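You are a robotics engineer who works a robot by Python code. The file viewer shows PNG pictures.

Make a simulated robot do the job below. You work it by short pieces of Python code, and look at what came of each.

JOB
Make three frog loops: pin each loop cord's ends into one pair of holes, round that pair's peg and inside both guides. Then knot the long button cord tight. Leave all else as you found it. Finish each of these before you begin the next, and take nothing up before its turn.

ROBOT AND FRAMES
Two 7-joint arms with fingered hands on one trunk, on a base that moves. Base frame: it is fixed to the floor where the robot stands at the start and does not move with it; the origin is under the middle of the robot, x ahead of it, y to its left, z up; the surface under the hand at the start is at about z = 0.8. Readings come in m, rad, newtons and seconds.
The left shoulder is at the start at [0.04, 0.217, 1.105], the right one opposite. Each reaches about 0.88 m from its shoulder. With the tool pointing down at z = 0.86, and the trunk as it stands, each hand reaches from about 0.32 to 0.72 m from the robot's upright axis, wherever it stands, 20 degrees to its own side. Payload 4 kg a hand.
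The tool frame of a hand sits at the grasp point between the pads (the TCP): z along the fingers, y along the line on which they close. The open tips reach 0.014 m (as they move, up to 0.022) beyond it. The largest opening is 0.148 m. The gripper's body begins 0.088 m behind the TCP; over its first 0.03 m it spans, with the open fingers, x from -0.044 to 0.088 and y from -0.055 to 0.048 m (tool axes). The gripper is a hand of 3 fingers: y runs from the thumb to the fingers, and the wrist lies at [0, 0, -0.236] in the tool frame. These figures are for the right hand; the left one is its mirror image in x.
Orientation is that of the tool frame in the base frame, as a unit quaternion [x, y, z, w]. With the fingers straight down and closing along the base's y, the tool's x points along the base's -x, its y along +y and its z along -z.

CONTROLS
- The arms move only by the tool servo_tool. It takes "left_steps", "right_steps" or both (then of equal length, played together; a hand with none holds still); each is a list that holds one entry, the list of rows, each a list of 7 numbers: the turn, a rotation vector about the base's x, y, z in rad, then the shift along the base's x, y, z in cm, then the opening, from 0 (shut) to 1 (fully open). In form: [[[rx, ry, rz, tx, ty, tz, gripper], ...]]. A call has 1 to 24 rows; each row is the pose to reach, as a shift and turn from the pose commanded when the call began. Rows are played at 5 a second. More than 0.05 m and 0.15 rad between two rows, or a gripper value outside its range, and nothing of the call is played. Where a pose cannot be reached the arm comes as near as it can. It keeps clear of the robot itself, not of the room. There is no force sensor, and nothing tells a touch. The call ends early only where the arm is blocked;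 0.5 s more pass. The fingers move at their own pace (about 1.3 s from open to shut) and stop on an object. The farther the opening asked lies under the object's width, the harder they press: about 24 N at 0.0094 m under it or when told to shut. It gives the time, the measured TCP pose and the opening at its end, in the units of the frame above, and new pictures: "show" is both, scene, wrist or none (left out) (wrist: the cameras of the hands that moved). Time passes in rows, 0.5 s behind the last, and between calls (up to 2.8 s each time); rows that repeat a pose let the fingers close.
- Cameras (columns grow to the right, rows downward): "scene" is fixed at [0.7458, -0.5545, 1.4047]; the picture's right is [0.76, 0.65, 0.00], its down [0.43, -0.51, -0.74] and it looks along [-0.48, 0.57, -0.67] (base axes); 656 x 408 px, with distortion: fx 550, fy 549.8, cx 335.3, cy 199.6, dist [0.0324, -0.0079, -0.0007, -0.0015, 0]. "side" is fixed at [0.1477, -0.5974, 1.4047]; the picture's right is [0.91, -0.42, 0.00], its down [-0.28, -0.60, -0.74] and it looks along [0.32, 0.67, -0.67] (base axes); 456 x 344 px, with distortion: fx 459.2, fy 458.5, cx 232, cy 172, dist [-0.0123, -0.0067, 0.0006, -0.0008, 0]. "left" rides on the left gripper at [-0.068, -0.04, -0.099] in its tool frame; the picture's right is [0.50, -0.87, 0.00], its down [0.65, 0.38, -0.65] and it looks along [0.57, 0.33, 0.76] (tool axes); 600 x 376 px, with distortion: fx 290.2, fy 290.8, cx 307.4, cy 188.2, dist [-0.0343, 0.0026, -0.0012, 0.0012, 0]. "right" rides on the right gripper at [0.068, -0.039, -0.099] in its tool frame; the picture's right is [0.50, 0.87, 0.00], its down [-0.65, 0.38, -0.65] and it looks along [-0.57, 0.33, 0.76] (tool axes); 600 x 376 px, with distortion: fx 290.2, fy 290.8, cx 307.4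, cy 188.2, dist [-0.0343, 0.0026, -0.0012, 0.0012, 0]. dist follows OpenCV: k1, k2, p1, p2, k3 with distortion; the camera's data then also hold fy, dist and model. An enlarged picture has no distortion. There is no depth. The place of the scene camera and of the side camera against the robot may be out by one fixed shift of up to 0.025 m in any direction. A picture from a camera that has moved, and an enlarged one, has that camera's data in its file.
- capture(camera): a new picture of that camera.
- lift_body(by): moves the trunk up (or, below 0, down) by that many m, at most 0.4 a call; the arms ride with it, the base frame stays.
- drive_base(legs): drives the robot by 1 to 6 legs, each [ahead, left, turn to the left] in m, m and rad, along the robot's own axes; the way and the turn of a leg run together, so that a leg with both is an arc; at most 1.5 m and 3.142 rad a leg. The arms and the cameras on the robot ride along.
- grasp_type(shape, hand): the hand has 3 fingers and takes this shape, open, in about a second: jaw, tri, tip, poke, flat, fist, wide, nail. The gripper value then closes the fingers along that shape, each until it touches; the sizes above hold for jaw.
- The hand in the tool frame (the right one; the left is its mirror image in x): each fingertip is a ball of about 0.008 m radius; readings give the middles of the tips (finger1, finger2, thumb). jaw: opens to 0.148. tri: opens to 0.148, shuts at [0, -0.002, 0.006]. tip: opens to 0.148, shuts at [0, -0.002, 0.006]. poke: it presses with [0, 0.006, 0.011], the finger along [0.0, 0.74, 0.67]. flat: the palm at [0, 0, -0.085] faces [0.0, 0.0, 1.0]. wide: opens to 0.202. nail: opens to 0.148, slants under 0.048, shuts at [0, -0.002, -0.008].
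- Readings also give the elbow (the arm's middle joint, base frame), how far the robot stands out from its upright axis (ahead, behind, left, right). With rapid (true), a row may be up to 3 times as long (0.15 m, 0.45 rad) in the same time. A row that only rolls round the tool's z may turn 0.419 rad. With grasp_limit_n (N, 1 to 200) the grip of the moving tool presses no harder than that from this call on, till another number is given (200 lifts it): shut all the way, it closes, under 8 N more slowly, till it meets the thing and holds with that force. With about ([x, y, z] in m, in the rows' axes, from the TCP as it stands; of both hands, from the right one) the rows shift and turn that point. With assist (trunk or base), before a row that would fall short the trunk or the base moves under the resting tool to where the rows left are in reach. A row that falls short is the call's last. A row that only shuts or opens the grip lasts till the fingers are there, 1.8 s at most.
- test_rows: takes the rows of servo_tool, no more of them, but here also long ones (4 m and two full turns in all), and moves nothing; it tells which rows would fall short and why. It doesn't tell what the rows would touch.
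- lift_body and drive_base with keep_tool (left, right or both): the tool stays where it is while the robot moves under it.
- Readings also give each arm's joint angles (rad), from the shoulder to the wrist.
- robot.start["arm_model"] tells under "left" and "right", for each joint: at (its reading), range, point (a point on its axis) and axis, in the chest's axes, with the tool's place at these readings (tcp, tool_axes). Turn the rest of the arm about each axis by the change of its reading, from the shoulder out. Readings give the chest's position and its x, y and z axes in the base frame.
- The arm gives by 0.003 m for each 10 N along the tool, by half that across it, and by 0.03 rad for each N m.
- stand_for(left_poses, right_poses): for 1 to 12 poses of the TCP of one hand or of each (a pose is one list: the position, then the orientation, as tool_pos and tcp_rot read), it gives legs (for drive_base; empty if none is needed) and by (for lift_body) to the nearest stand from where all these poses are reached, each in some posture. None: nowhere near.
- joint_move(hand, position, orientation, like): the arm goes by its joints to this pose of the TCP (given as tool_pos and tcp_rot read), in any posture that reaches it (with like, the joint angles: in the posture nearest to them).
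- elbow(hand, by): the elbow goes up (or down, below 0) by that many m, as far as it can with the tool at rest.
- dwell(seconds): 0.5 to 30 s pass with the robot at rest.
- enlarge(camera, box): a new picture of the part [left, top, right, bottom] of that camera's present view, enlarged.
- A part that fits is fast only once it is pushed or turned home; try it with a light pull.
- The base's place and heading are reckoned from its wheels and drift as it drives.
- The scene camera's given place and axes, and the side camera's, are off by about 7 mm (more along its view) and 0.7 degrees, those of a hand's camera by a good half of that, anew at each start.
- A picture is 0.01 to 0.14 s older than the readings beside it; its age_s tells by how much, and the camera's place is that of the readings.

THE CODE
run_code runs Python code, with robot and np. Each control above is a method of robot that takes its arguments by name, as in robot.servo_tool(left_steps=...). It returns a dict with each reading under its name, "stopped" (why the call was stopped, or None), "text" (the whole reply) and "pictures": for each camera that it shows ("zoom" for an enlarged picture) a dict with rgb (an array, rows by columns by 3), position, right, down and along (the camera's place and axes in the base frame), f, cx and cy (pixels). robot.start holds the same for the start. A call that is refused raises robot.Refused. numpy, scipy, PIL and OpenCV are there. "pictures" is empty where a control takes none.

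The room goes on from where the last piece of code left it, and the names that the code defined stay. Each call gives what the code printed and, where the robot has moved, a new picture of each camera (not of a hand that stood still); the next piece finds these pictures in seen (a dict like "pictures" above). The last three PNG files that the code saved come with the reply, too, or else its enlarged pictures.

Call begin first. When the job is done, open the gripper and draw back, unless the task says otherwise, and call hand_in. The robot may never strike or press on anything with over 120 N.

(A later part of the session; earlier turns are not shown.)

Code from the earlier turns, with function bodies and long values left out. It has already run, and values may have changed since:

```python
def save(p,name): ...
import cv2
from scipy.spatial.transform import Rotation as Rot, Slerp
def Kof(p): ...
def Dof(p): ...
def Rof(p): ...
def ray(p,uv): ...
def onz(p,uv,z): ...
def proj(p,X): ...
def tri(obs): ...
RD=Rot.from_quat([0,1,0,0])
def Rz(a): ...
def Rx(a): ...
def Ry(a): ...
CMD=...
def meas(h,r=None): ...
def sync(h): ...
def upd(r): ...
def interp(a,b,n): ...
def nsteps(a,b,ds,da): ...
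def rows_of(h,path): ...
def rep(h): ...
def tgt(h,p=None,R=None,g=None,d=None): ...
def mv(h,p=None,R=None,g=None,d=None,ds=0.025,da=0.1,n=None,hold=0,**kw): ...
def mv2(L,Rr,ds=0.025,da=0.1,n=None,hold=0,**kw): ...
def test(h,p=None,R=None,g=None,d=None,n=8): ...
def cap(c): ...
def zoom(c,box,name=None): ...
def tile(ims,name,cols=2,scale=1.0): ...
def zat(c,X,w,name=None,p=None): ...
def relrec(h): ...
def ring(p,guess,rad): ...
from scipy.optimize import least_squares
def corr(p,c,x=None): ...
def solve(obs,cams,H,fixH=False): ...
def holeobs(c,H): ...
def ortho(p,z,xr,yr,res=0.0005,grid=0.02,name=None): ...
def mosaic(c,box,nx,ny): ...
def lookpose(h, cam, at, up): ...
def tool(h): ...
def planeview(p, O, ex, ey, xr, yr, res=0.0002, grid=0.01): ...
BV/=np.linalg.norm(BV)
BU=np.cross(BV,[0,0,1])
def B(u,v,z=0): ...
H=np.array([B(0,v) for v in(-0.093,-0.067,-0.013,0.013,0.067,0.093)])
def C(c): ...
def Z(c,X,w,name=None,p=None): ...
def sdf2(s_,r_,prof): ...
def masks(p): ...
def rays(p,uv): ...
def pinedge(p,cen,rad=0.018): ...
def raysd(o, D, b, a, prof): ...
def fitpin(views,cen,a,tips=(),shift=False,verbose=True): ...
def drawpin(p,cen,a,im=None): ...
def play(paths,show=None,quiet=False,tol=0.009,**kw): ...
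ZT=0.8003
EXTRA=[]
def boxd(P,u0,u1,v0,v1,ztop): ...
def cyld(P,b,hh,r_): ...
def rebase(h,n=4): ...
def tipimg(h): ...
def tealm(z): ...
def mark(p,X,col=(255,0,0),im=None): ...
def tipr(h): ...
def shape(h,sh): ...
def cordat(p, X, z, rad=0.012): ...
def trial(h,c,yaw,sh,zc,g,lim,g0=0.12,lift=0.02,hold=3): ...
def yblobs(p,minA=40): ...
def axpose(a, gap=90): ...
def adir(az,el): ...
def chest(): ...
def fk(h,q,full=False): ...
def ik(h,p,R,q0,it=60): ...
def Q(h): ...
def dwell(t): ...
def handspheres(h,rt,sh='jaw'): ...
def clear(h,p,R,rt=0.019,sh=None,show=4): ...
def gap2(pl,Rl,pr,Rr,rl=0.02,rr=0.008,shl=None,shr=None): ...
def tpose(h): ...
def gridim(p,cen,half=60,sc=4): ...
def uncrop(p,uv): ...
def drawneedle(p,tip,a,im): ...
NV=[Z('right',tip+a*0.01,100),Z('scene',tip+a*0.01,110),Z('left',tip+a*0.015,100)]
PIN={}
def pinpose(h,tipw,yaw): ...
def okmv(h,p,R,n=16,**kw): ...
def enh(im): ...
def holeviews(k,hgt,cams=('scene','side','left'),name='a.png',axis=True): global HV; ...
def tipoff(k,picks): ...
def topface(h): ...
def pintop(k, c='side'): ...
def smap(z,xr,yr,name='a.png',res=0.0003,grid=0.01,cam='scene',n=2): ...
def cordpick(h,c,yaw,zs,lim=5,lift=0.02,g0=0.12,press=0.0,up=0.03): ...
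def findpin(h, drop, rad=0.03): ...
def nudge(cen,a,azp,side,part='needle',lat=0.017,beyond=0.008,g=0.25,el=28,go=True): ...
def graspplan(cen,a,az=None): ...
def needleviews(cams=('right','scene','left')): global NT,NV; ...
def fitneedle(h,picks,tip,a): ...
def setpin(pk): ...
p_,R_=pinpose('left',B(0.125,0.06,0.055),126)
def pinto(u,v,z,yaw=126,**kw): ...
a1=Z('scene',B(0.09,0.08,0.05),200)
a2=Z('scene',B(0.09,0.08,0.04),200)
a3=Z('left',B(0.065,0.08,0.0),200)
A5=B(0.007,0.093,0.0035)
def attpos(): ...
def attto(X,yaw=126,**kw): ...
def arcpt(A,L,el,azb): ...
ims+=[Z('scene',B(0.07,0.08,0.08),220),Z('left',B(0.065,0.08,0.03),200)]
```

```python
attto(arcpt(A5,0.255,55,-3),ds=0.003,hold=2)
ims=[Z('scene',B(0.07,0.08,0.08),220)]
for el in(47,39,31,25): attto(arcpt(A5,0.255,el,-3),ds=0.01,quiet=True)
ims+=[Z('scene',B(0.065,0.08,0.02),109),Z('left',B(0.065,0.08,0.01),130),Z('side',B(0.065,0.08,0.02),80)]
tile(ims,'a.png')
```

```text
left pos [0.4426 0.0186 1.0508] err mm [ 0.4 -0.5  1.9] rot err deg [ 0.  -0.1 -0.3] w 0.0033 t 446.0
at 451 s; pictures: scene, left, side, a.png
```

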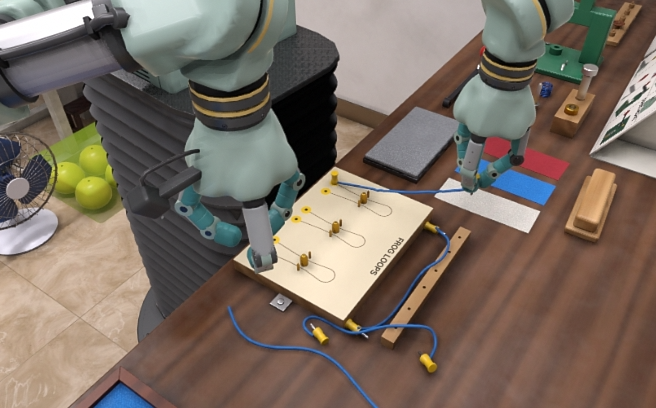

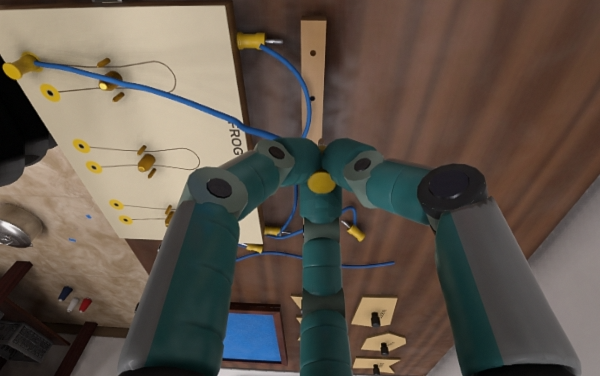

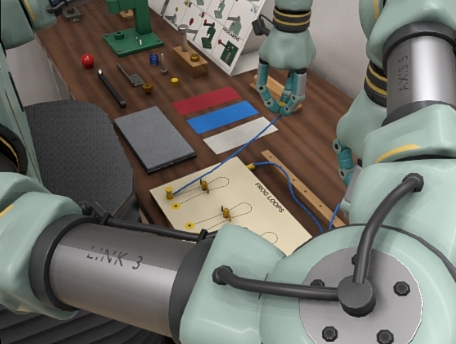

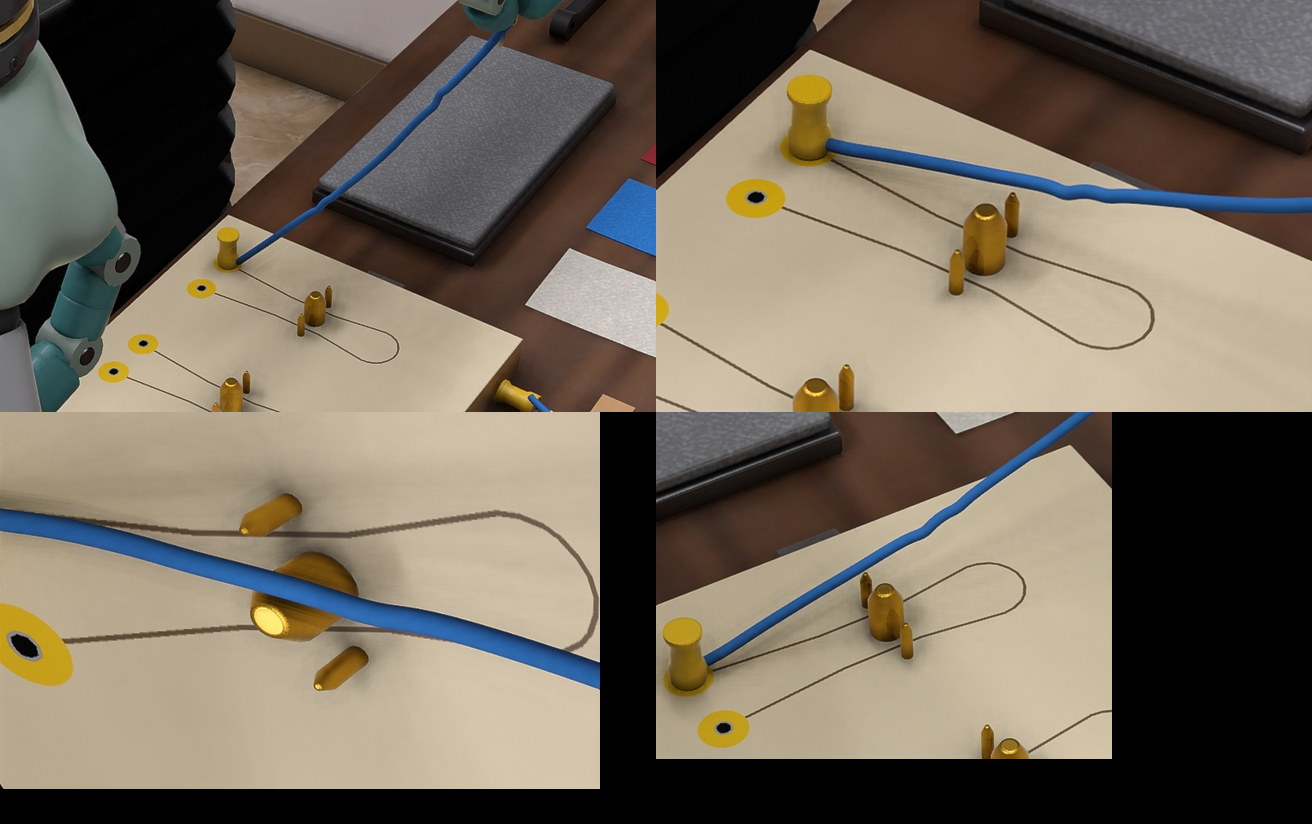

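```python
for el in(19,13,7): attto(arcpt(A5,0.254,el,-4.8),ds=0.008,quiet=True)
attto(arcpt(A5,0.247,7,-4.8),ds=0.004,hold=2)
ims=[Z('scene',B(0.065,0.08,0.01),109),Z('left',B(0.065,0.08,0.01),130),Z('side',B(0.065,0.08,0.01),80)]
tile(ims,'a.png')
```

```text
left pos [0.542  0.0148 0.8711] err mm [ 0.8 -1.   0.9] rot err deg [ 0.2 -0.3 -0.2] w 0.0035 t 455.1
at 455 s; pictures: scene, left, side, a.png
```

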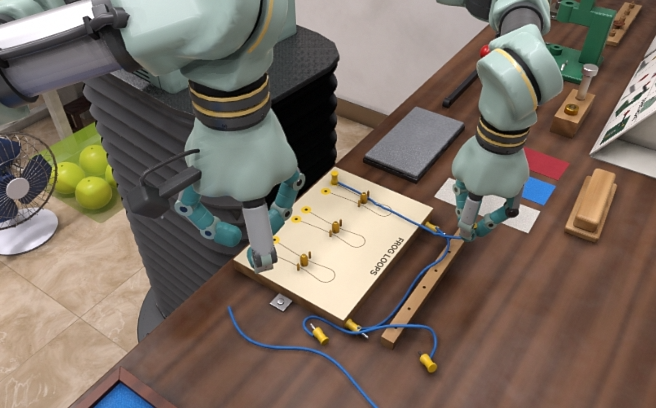

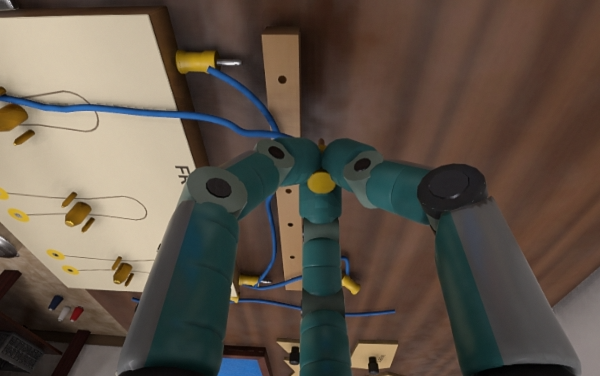

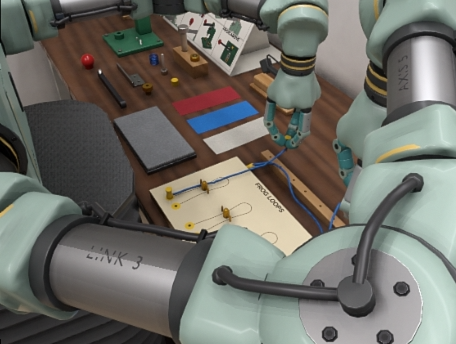

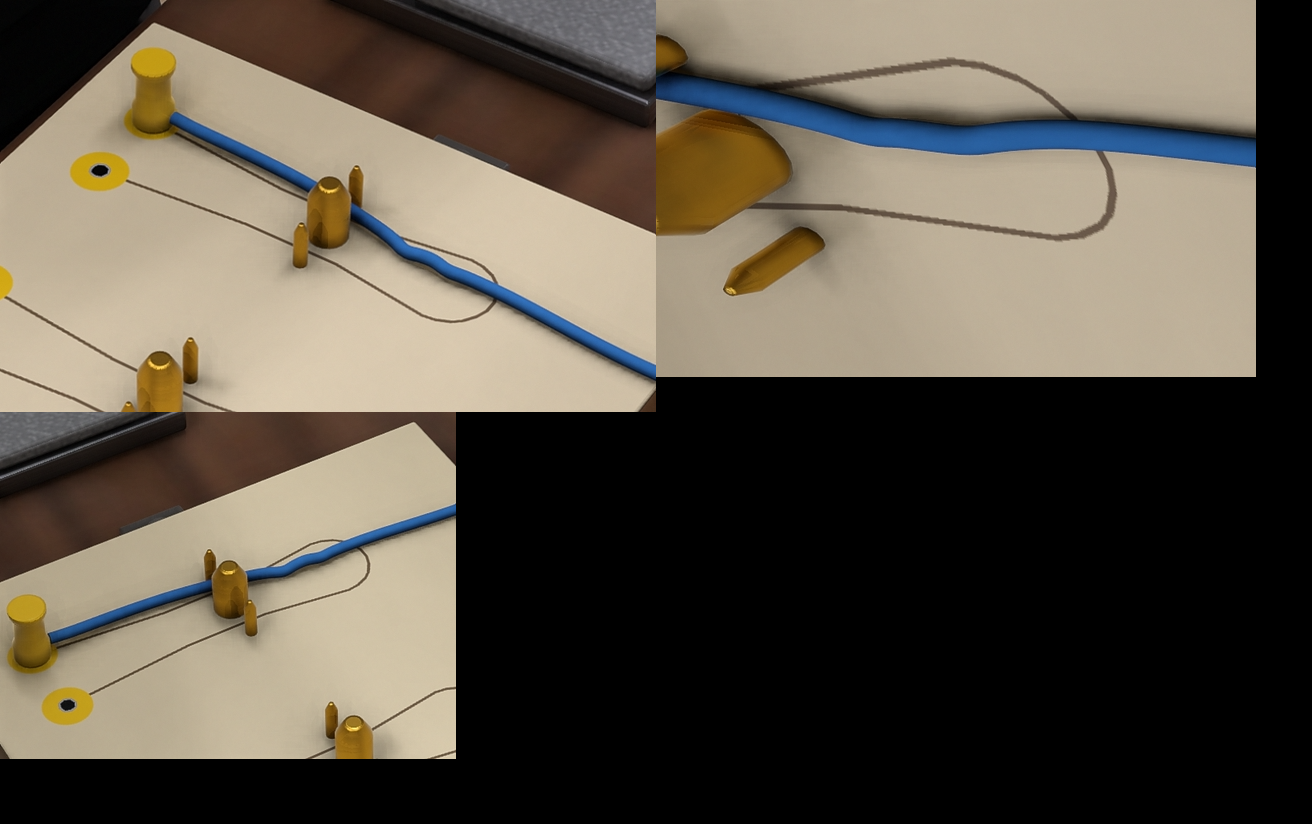

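```python
def attpath(pts,yaw=126,ds=0.008):
    path=[]; cur=CMD['left']
    for X in pts:
        p_,R_=pinpose('left',X,yaw); p_=p_-R_.apply(-PIN['left'][1]*0.0175+0.007*np.array([0.866,-0.5,0])); b=[p_,R_,cur[2]]
        path+=interp(cur,b,nsteps(cur,b,ds,0.08)); cur=b
    return play({'left':path+[cur]*2})
attpath([B(0.245,0.10,0.04),B(0.228,0.11,0.048),B(0.215,0.08,0.05),B(0.195,0.05,0.05),B(0.16,0.03,0.05),B(0.12,0.03,0.05)])
ims=[Z('scene',B(0.10,0.07,0.01),150)]
attpath([B(0.09,0.05,0.052),B(0.06,0.07,0.052),B(0.04,0.08,0.052)])
ims+=[Z('scene',B(0.08,0.08,0.01),130),Z('left',B(0.075,0.08,0.01),200),Z('side',B(0.075,0.08,0.01),100)]
tile(ims,'a.png')
```

```text
left pos [ 0.416  -0.0401  0.8876] err mm [ 1.4 -0.9  1. ] rot err deg [ 0.2 -0.3 -0.2] w 0.0031 t 461.7
left pos [0.33   0.     0.8914] err mm [-0.2 -2.8  2.8] rot err deg [ 0.2 -0.3 -0.2] w 0.003 t 464.8
at 465 s; pictures: scene, left, side, a.png
```

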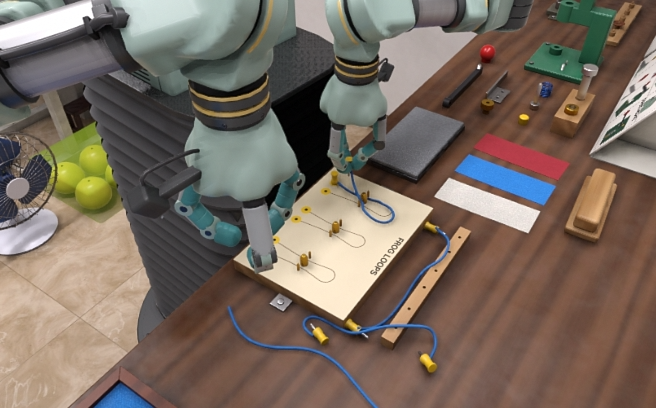

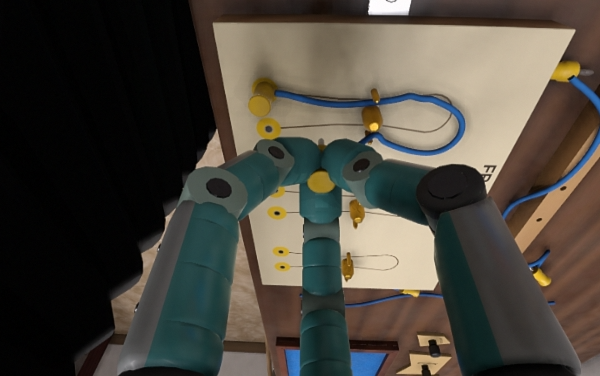

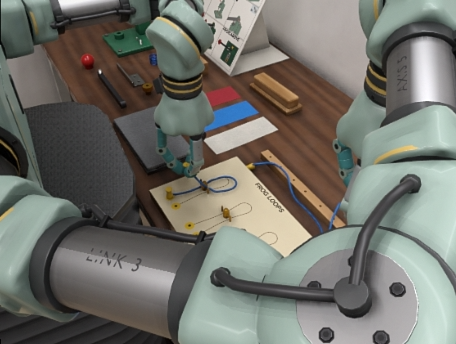

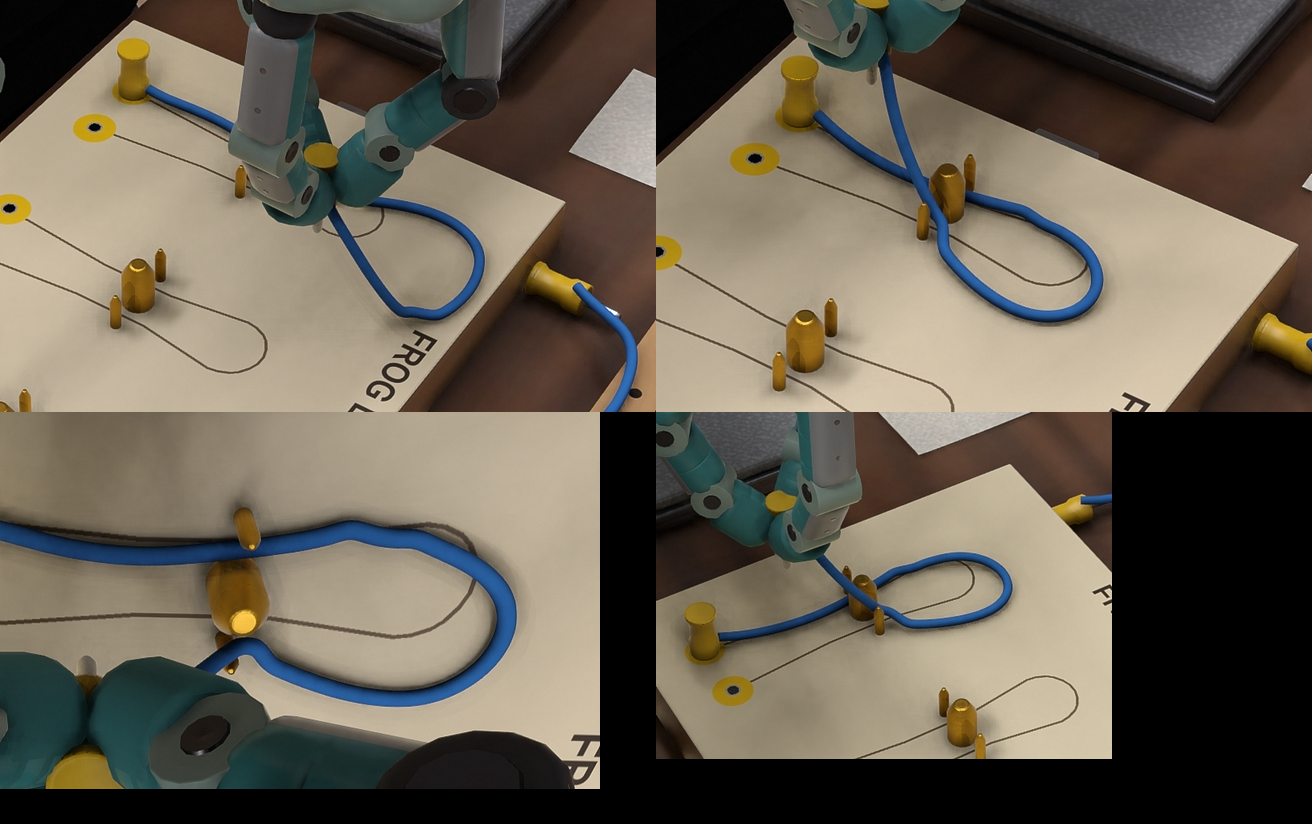

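```python
p_,R_=pinpose('left',H[4]+[0,0,-0.014],126); print(clear('left',p_,R_,0.011),clear('left',p_,R_,0.019))
pinto(0.018,0.069,0.024,ds=0.005,quiet=True)
pinto(0.0,0.067,0.013,ds=0.004,quiet=True)
pinto(0.0,0.067,0.005,ds=0.003,hold=2)
holeviews(4,0.005)
```

```text
[('board', 2.8, 'thtip'), ('pin5', 5.2, 'f1d'), ('table', 23.5, 'thtip'), ('peg2', 26.3, 'thm')] [('board', 2.5, 'thtip'), ('pin5', 6.2, 'f1tip'), ('peg2', 21.0, 'thm'), ('table', 23.2, 'thtip')]
left pos [ 0.2985 -0.0183  0.8596] err mm [ 0.5 -1.4  0.8] rot err deg [ 0.1  0.  -0.2] w 0.0028 t 469.7
scene ring [ 0.2 -0.5] px/mm 20.4
side ring [-0.3 -0.2] px/mm 20.0
left no ring [0. 0.] px/mm 20.1
at 470 s; pictures: scene, left, side, a.png
```

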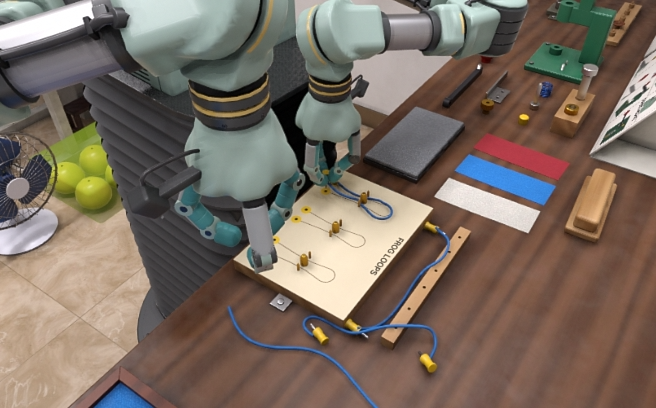

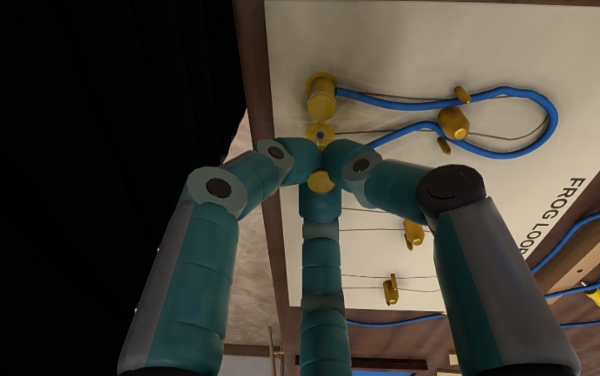

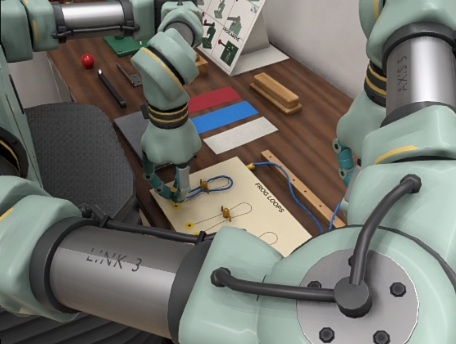

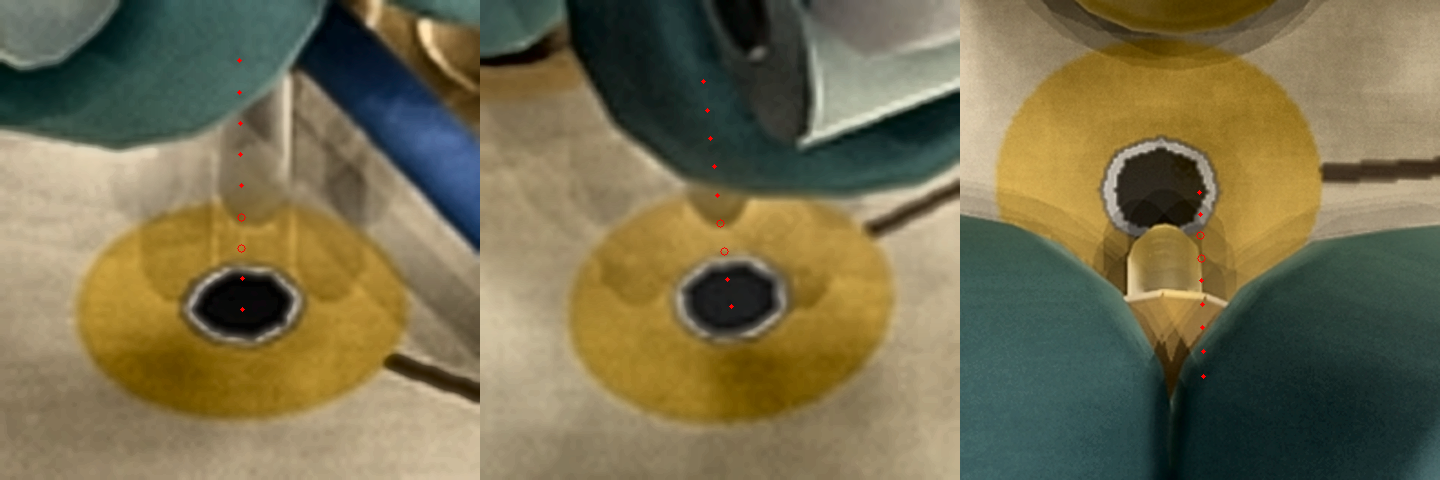

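```python
off=tipoff(4,[((243,304),(254,214)),((252,299),(236,213)),((200,188),(204,242))])
def enter(k,off):
    mv('left',d=[-off[0],-off[1],-(off[2]-0.0025)],n=2,hold=1,quiet=True)
    mv('left',d=[0,0,-0.0055],ds=0.0015,hold=1); holeviews(k,0.0)
enter(4,off)
```

```text
tip - hole mm [0.07 0.58 5.61] [0.2  0.19 0.14]
left pos [ 0.2977 -0.0189  0.8519] err mm [-0.2 -1.5  1.7] rot err deg [ 0.1  0.  -0.2] w 0.0026 t 472.5
scene no ring [0. 0.] px/mm 20.4
side no ring [0. 0.] px/mm 20.0
left no ring [0. 0.] px/mm 20.0
at 472 s; pictures: scene, left, side, a.png
```

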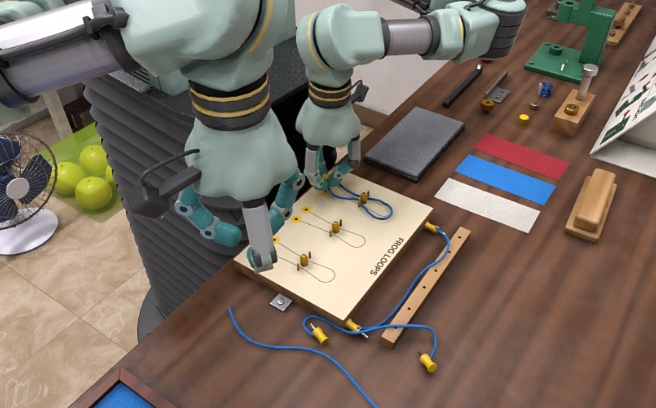

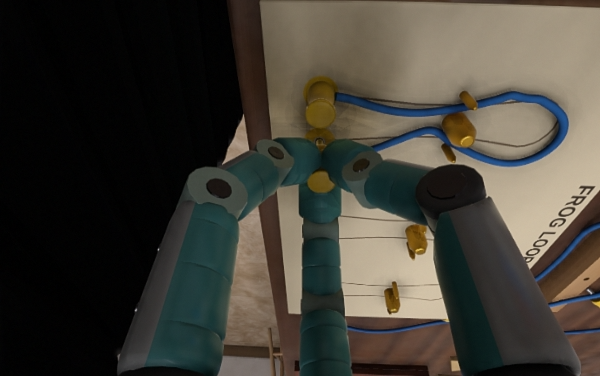

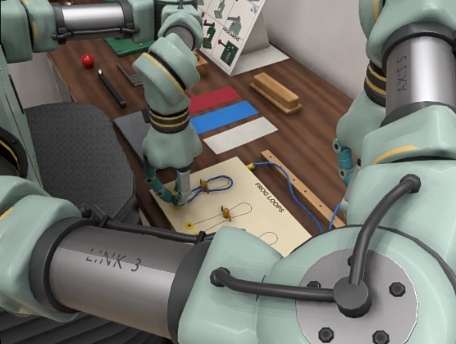

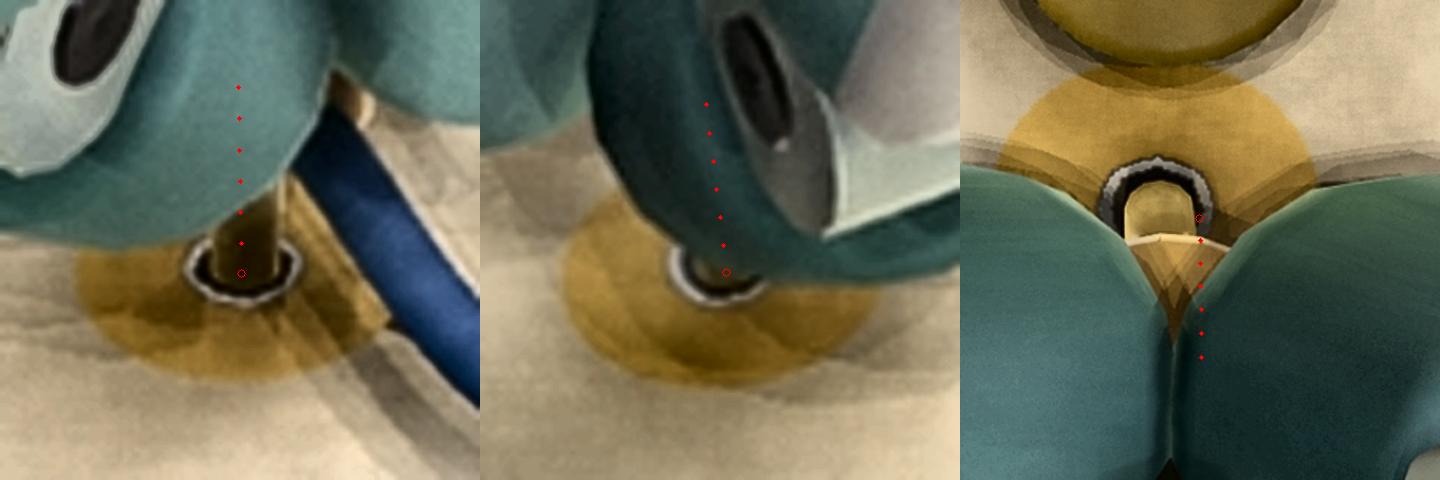

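```python
def home(k,g=0.13):
    z0=meas('left')[0][2]
    for dz in(0.006,0.005,0.003,0.0015,0.0015):
        mv('left',d=[0,0,-dz],ds=0.0015,hold=1,quiet=True); p=meas('left')[0]; print('sunk',round((z0-p[2])*1000,1),'err',np.round((p-CMD['left'][0])*1000,1),tipr('left')[0])
    mv('left',d=[0,0,0.005],ds=0.003,hold=1,quiet=True)
    mv('left',g=g,hold=2,quiet=True)
    mv('left',d=[0,0,0.04],ds=0.008,quiet=True); EXTRA.append(('pin%d'%k,H[k],0.0215,0.0062))
home(4)
mv('left',d=[0.03,0.03,0.03],quiet=True)
print([pintop(k,c) for k in(4,5) for c in('side','scene')])
tile([Z('scene',B(0.055,0.08,0.01),109),Z('side',B(0.055,0.08,0.01),90),Z('left',B(0.055,0.08,0.01),200)],'a.png')
```

```text
sunk 5.4 err [-0.4 -0.5  2.3] [8.2 8.8 7.8]
sunk 9.9 err [-0.  -1.3  2.8] [8.2 8.8 7.8]
sunk 12.9 err [-0.5 -0.1  2.8] [8.7 8.7 7.8]
sunk 13.2 err [-0.7 -0.3  4. ] [8.7 8.2 7.8]
sunk 13.3 err [-0.6 -0.3  5.4] [8.7 8.2 7.8]
[21.5, 21.0, 21.4, 21.3]
at 484 s; pictures: scene, left, side, a.png
```

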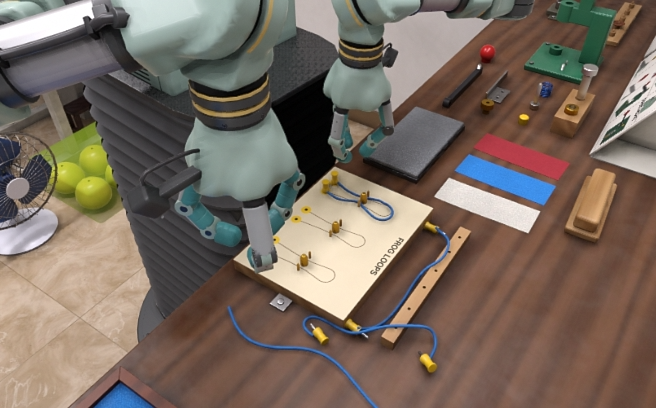

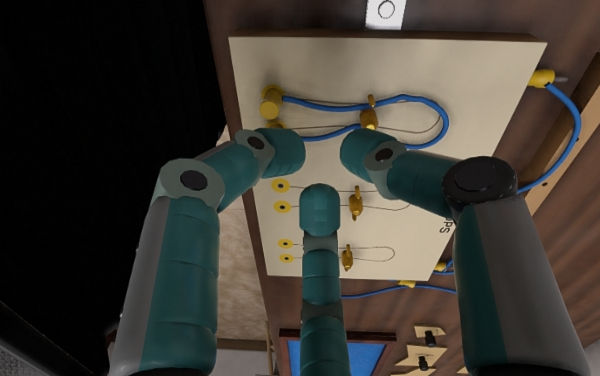

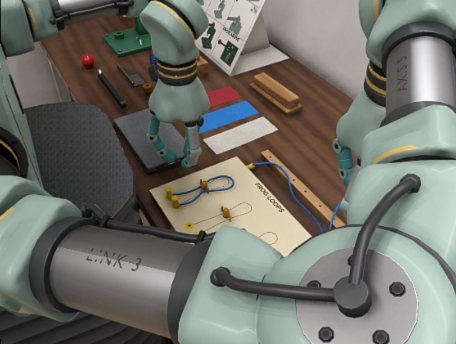

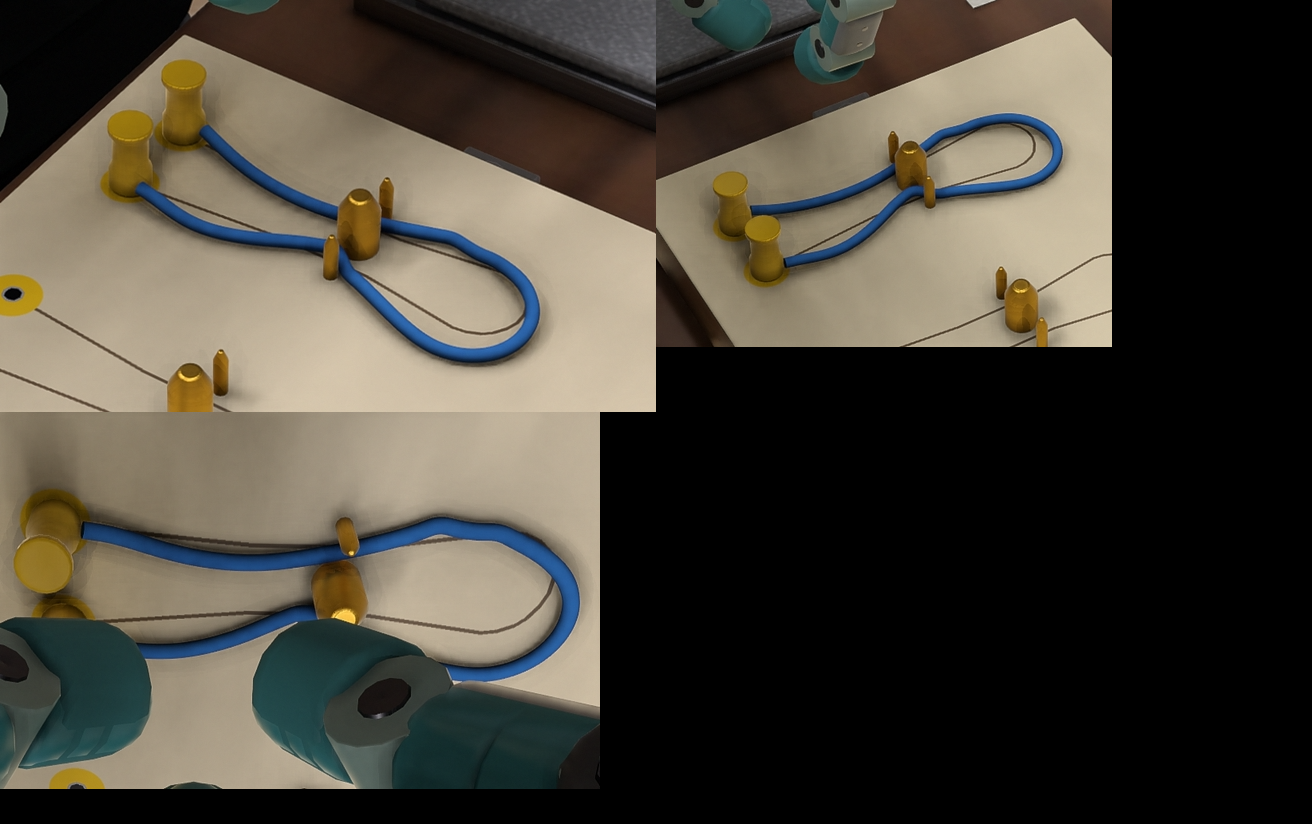

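```python
mv('left',[0.42,0.12,1.0],Rz(140)*RD,quiet=True)
mv('right',[0.52,-0.27,0.95],Rz(60)*RD,g=1,hold=3,quiet=True)
M=smap(0.802,[0.40,0.64],[-0.30,-0.08],cam='right',name='a.png')
Z('scene',[0.52,-0.19,0.805],200,'b.png');
```

```text
at 488 s; pictures: scene, right, left, side, a.png, b.png
```

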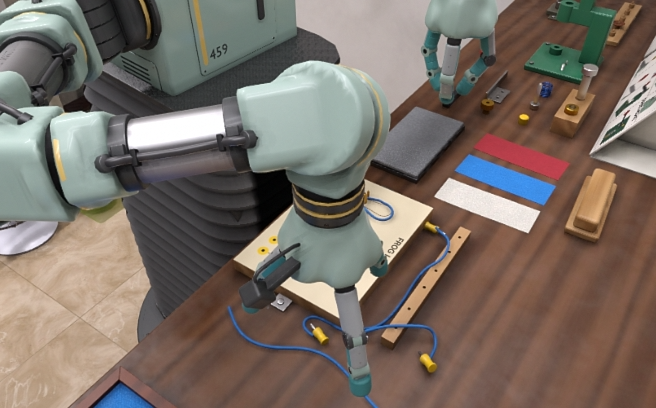

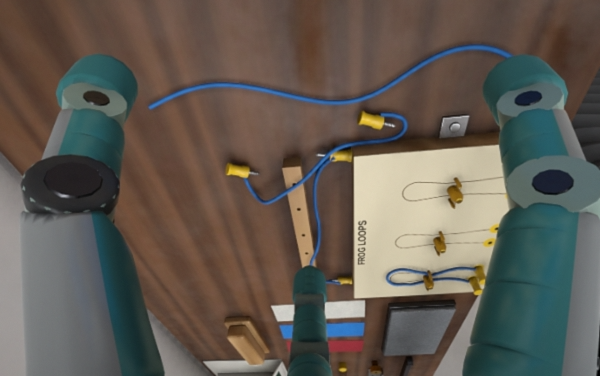

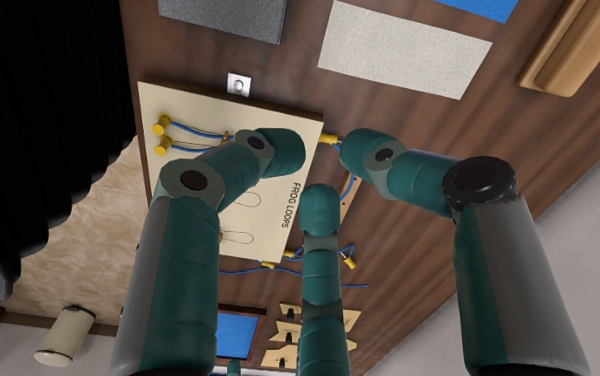

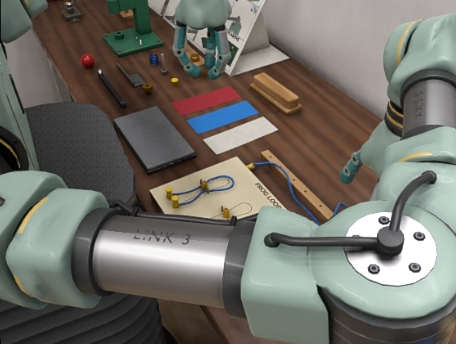

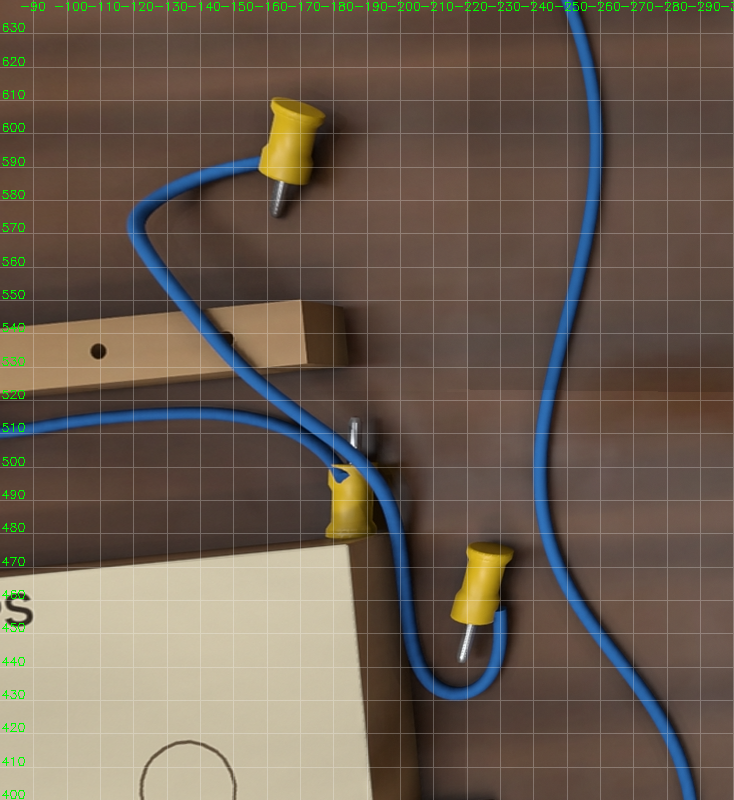

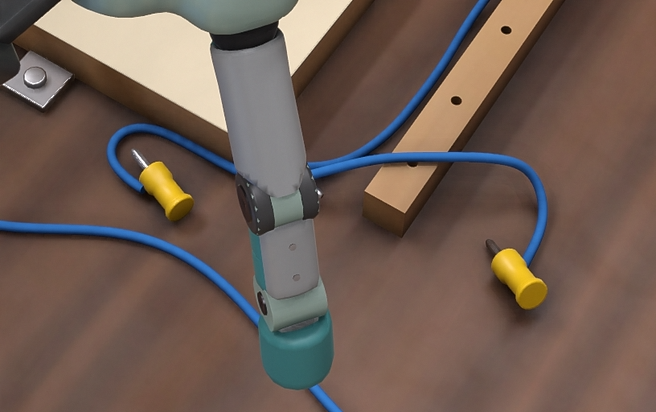

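```python
from scipy import ndimage as ndi
def ridge(p):
    yel,blue,teal=masks(p); b=cv2.morphologyEx(blue.astype(np.uint8),cv2.MORPH_OPEN,np.ones((2,2)))
    dt=ndi.gaussian_filter(cv2.distanceTransform(b,cv2.DIST_L2,5),1.0)
    sk=np.zeros(b.shape,int)
    for dy,dx in((0,1),(1,0),(1,1),(1,-1)):
        sk+=(dt>np.roll(dt,(dy,dx),(0,1))+0.02)&(dt>=np.roll(dt,(-dy,-dx),(0,1))-1e-6)
    sk=(sk>=2)&(dt>0.8)
    d,idx=ndi.distance_transform_edt(~sk,return_indices=True); p['ridge']=ndi.gaussian_filter(d,0.7); p['blue']=blue
    return p['ridge']
def resamp(P,ds):
    P=np.array(P,float); s_=np.r_[0,np.cumsum(np.linalg.norm(np.diff(P,axis=0),axis=1))]; n=max(2,int(round(s_[-1]/ds))+1); t=np.linspace(0,s_[-1],n)
    return np.c_[[np.interp(t,s_,P[:,k]) for k in range(3)]].T
def fitcord(views,P,ds=0.006,zmin=None,smooth=0.4,zfix=None,its=3):
    for v in views:
        if 'ridge' not in v: ridge(v)
    zmin=ZT+0.002 if zmin is None else zmin
    for it in range(its):
        P=resamp(P,ds); n=len(P); T=np.gradient(P,axis=0); T/=np.linalg.norm(T,axis=1,keepdims=True)
        N1=np.cross(T,[0,0,1.]); N1/=np.linalg.norm(N1,axis=1,keepdims=True)+1e-9; N2=np.cross(N1,T)
        def pts(x): return P+(N1*x[:n,None]+N2*x[n:,None])/1000
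        def f(x):
            Qp=pts(x); r=[]
            for v in views:
                u=proj(v,Qp); Hh,W=v['ridge'].shape; ins=(u[:,0]>3)&(u[:,1]>3)&(u[:,0]<W-4)&(u[:,1]<Hh-4)
                d=ndi.map_coordinates(v['ridge'],[u[:,1],u[:,0]],order=1,mode='nearest')*((Qp-v['position'])@v['along'])/v['f']*1000
                sc=(4,2,1.2)[min(it,2)]; r.append(ins*sc*np.sqrt(np.log1p((d/sc)**2)))
            r.append((np.diff(Qp,2,axis=0)*1000*smooth).ravel()); r.append(np.minimum(Qp[:,2]-zmin,0)*1000); r.append(x*0.05)
            if zfix is not None: r.append((Qp[:,2]-zfix)*1000*3)
            return np.concatenate(r)
        P=pts(least_squares(f,np.zeros(2*n),diff_step=None,max_nfev=25,x_scale=1.0).x)
    return resamp(P,ds)
def drawcord(p,P,every=5):
    im=p['rgb'].copy()
    for i,u in enumerate(proj(p,P).round().astype(int)):
        cv2.circle(im,tuple(map(int,u)),2,(255,0,0),-1)
        if i%every==0: cv2.putText(im,str(i),(int(u[0])+4,int(u[1])-4),0,0.45,(0,255,0),1)
    return im
X=[0.56,-0.15,0.81]
mv('right',[0.56,-0.22,0.96],Rz(0)*RD,hold=2,quiet=True)
vs=[Z('scene',X,120),Z('right',X,140),Z('left',X,100)]
PA=fitcord(vs,[[0.590,-0.162,0.804],[0.583,-0.143,0.81],[0.571,-0.133,0.817],[0.555,-0.142,0.819],[0.535,-0.160,0.819],[0.515,-0.178,0.816]],ds=0.005)
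print(np.round(PA*1000,1))
tile([drawcord(v,PA) for v in vs],'a.png')
```

```text
[[ 592.8 -160.3  802.3]
 [ 591.4 -155.6  802.2]
 [ 590.3 -150.7  802.1]
 [ 589.  -145.9  802. ]
 [ 587.  -141.4  802.3]
 [ 584.4 -137.6  804.1]
 [ 581.4 -134.7  806.8]
 [ 578.  -132.7  809.8]
 [ 574.3 -132.1  813. ]
 [ 570.7 -133.1  816.2]
 [ 566.9 -135.2  818.7]
 [ 563.1 -138.1  820.1]
 [ 559.  -140.8  820. ]
 [ 554.8 -143.1  818.8]
 [ 550.7 -145.5  817.4]
 [ 546.6 -148.1  816.2]
 [ 542.6 -151.   815.5]
 [ 538.7 -154.   815.1]
 [ 534.9 -157.2  814.8]
 [ 531.1 -160.4  814.7]
 [ 527.5 -163.8  814.5]
 [ 524.1 -167.4  814.6]
 [ 520.8 -171.   815. ]
 [ 517.7 -174.9  815.4]
 [ 515.  -179.1  815.5]]
at 491 s; pictures: scene, right, side, a.png
```

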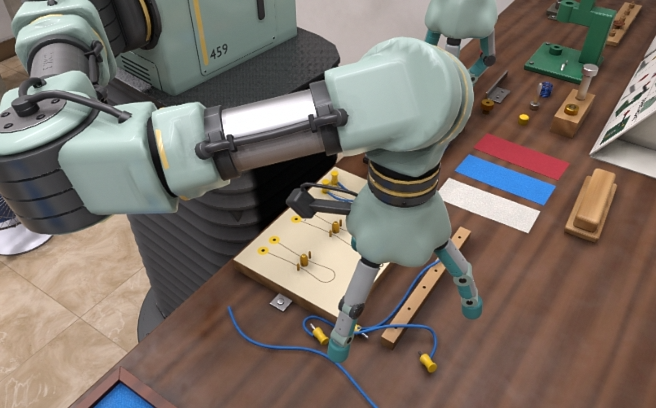

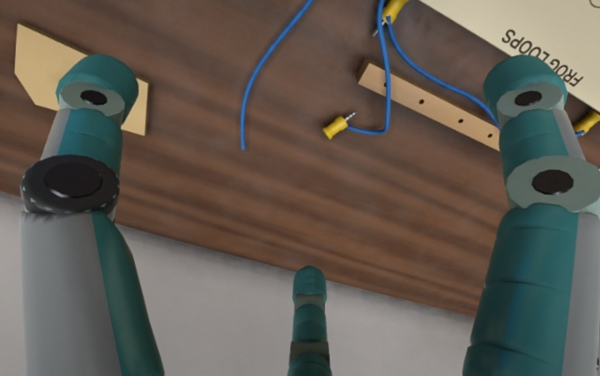

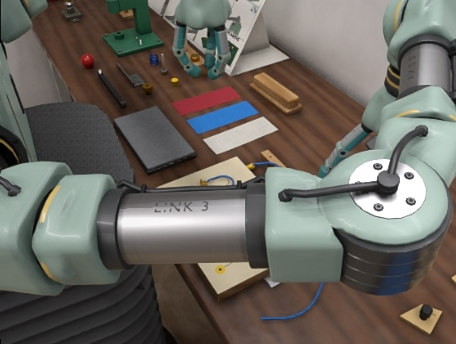

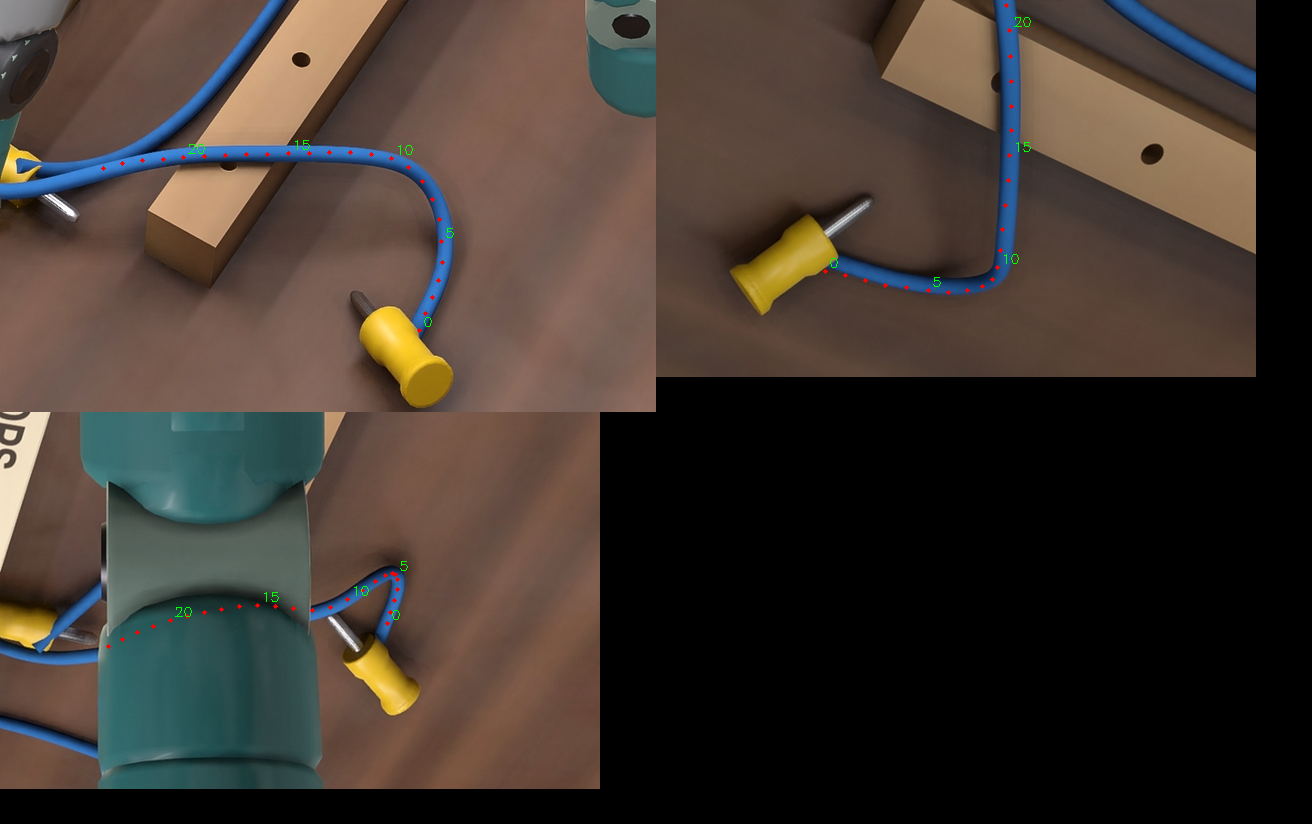

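```python
RACK=(0.214,0.236,-0.122,0.122,0.8145)
G=np.array([0.5625,-0.1395,0.8165]); R=Rz(92)*RD
print(clear('right',G,R,0.016,'nail'))
mv('right',G+[0,0,0.06],R,g=0.11,hold=3,quiet=True,grasp_limit_n=5)
mv('right',G+[0,0,0.02],ds=0.012,hold=1)
mv('right',G,ds=0.005,hold=1)
ims=[Z('right',G,200),Z('scene',G,110)]
mv('right',g=0,hold=3,quiet=True); print(tipr('right'))
mv('right',d=[0,0,0.025],ds=0.004,quiet=True)
ims+=[Z('right',G+[0,0,0.025],200),Z('scene',G+[0,0,0.01],110)]
tile(ims,'a.png')
```

```text
[('rack', 2.2, 'f1d'), ('table', 13.7, 'f1tip'), ('board', 55.9, 'f1m'), ('brk', 137.1, 'f1m')]
right pos [ 0.5612 -0.1398  0.837 ] err mm [-1.3 -0.3  0.5] rot err deg [ 0.2  0.  -0.7] w 0.0163 t 497.2
right pos [ 0.5625 -0.1411  0.8161] err mm [ 0.  -1.6 -0.4] rot err deg [ 0.2  0.  -0.7] w 0.0163 t 498.5
(array([6.4, 8.5, 6.2]), array([-5. , -5.4, -6.2]), 0.0)
at 506 s; pictures: scene, right, side, a.png
```

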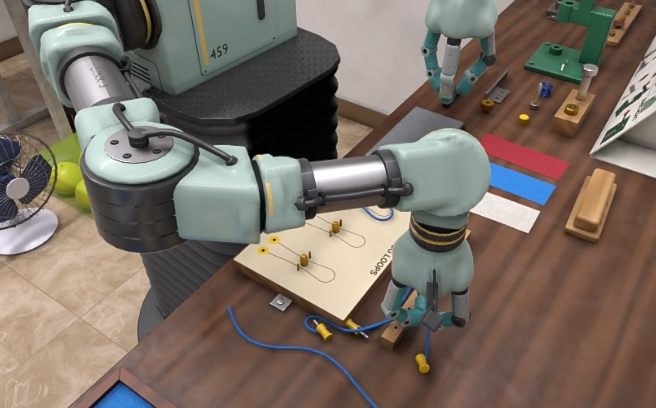

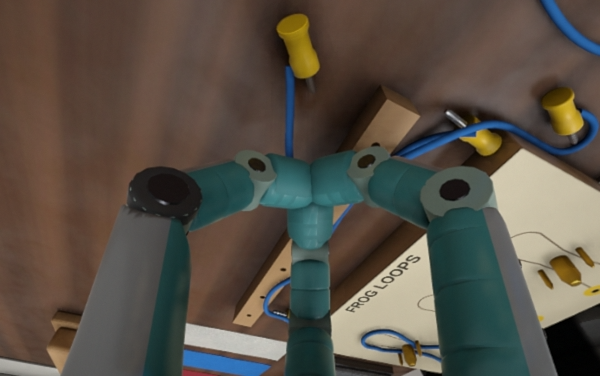

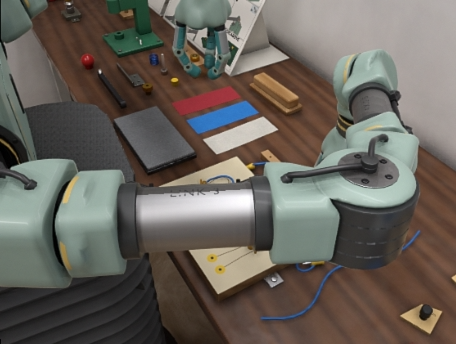

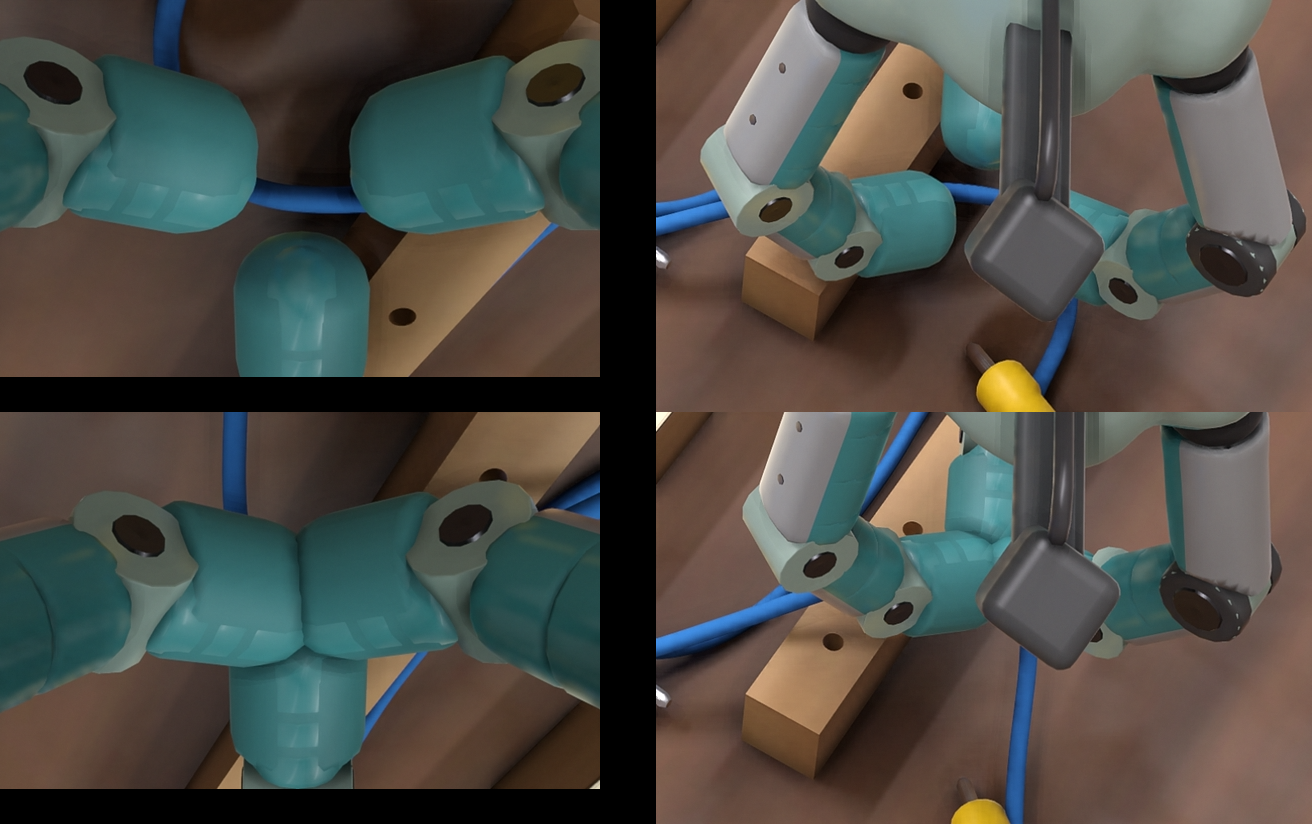

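```python
mv('right',[0.56,-0.15,0.885],ds=0.006,quiet=True)
mv('right',[0.49,-0.20,0.94],Rz(60)*RD,ds=0.01,da=0.05,quiet=True)
a1=Z('scene',[0.48,-0.21,0.85],220)
mv('right',[0.462,-0.222,0.99],ds=0.006,quiet=True)
mv('right',[0.462,-0.222,1.06],ds=0.005,hold=2,quiet=True)
a2=Z('scene',[0.47,-0.21,0.9],300)
tile([a1,a2],'a.png')
```

```text
at 521 s; pictures: scene, right, side, a.png
```

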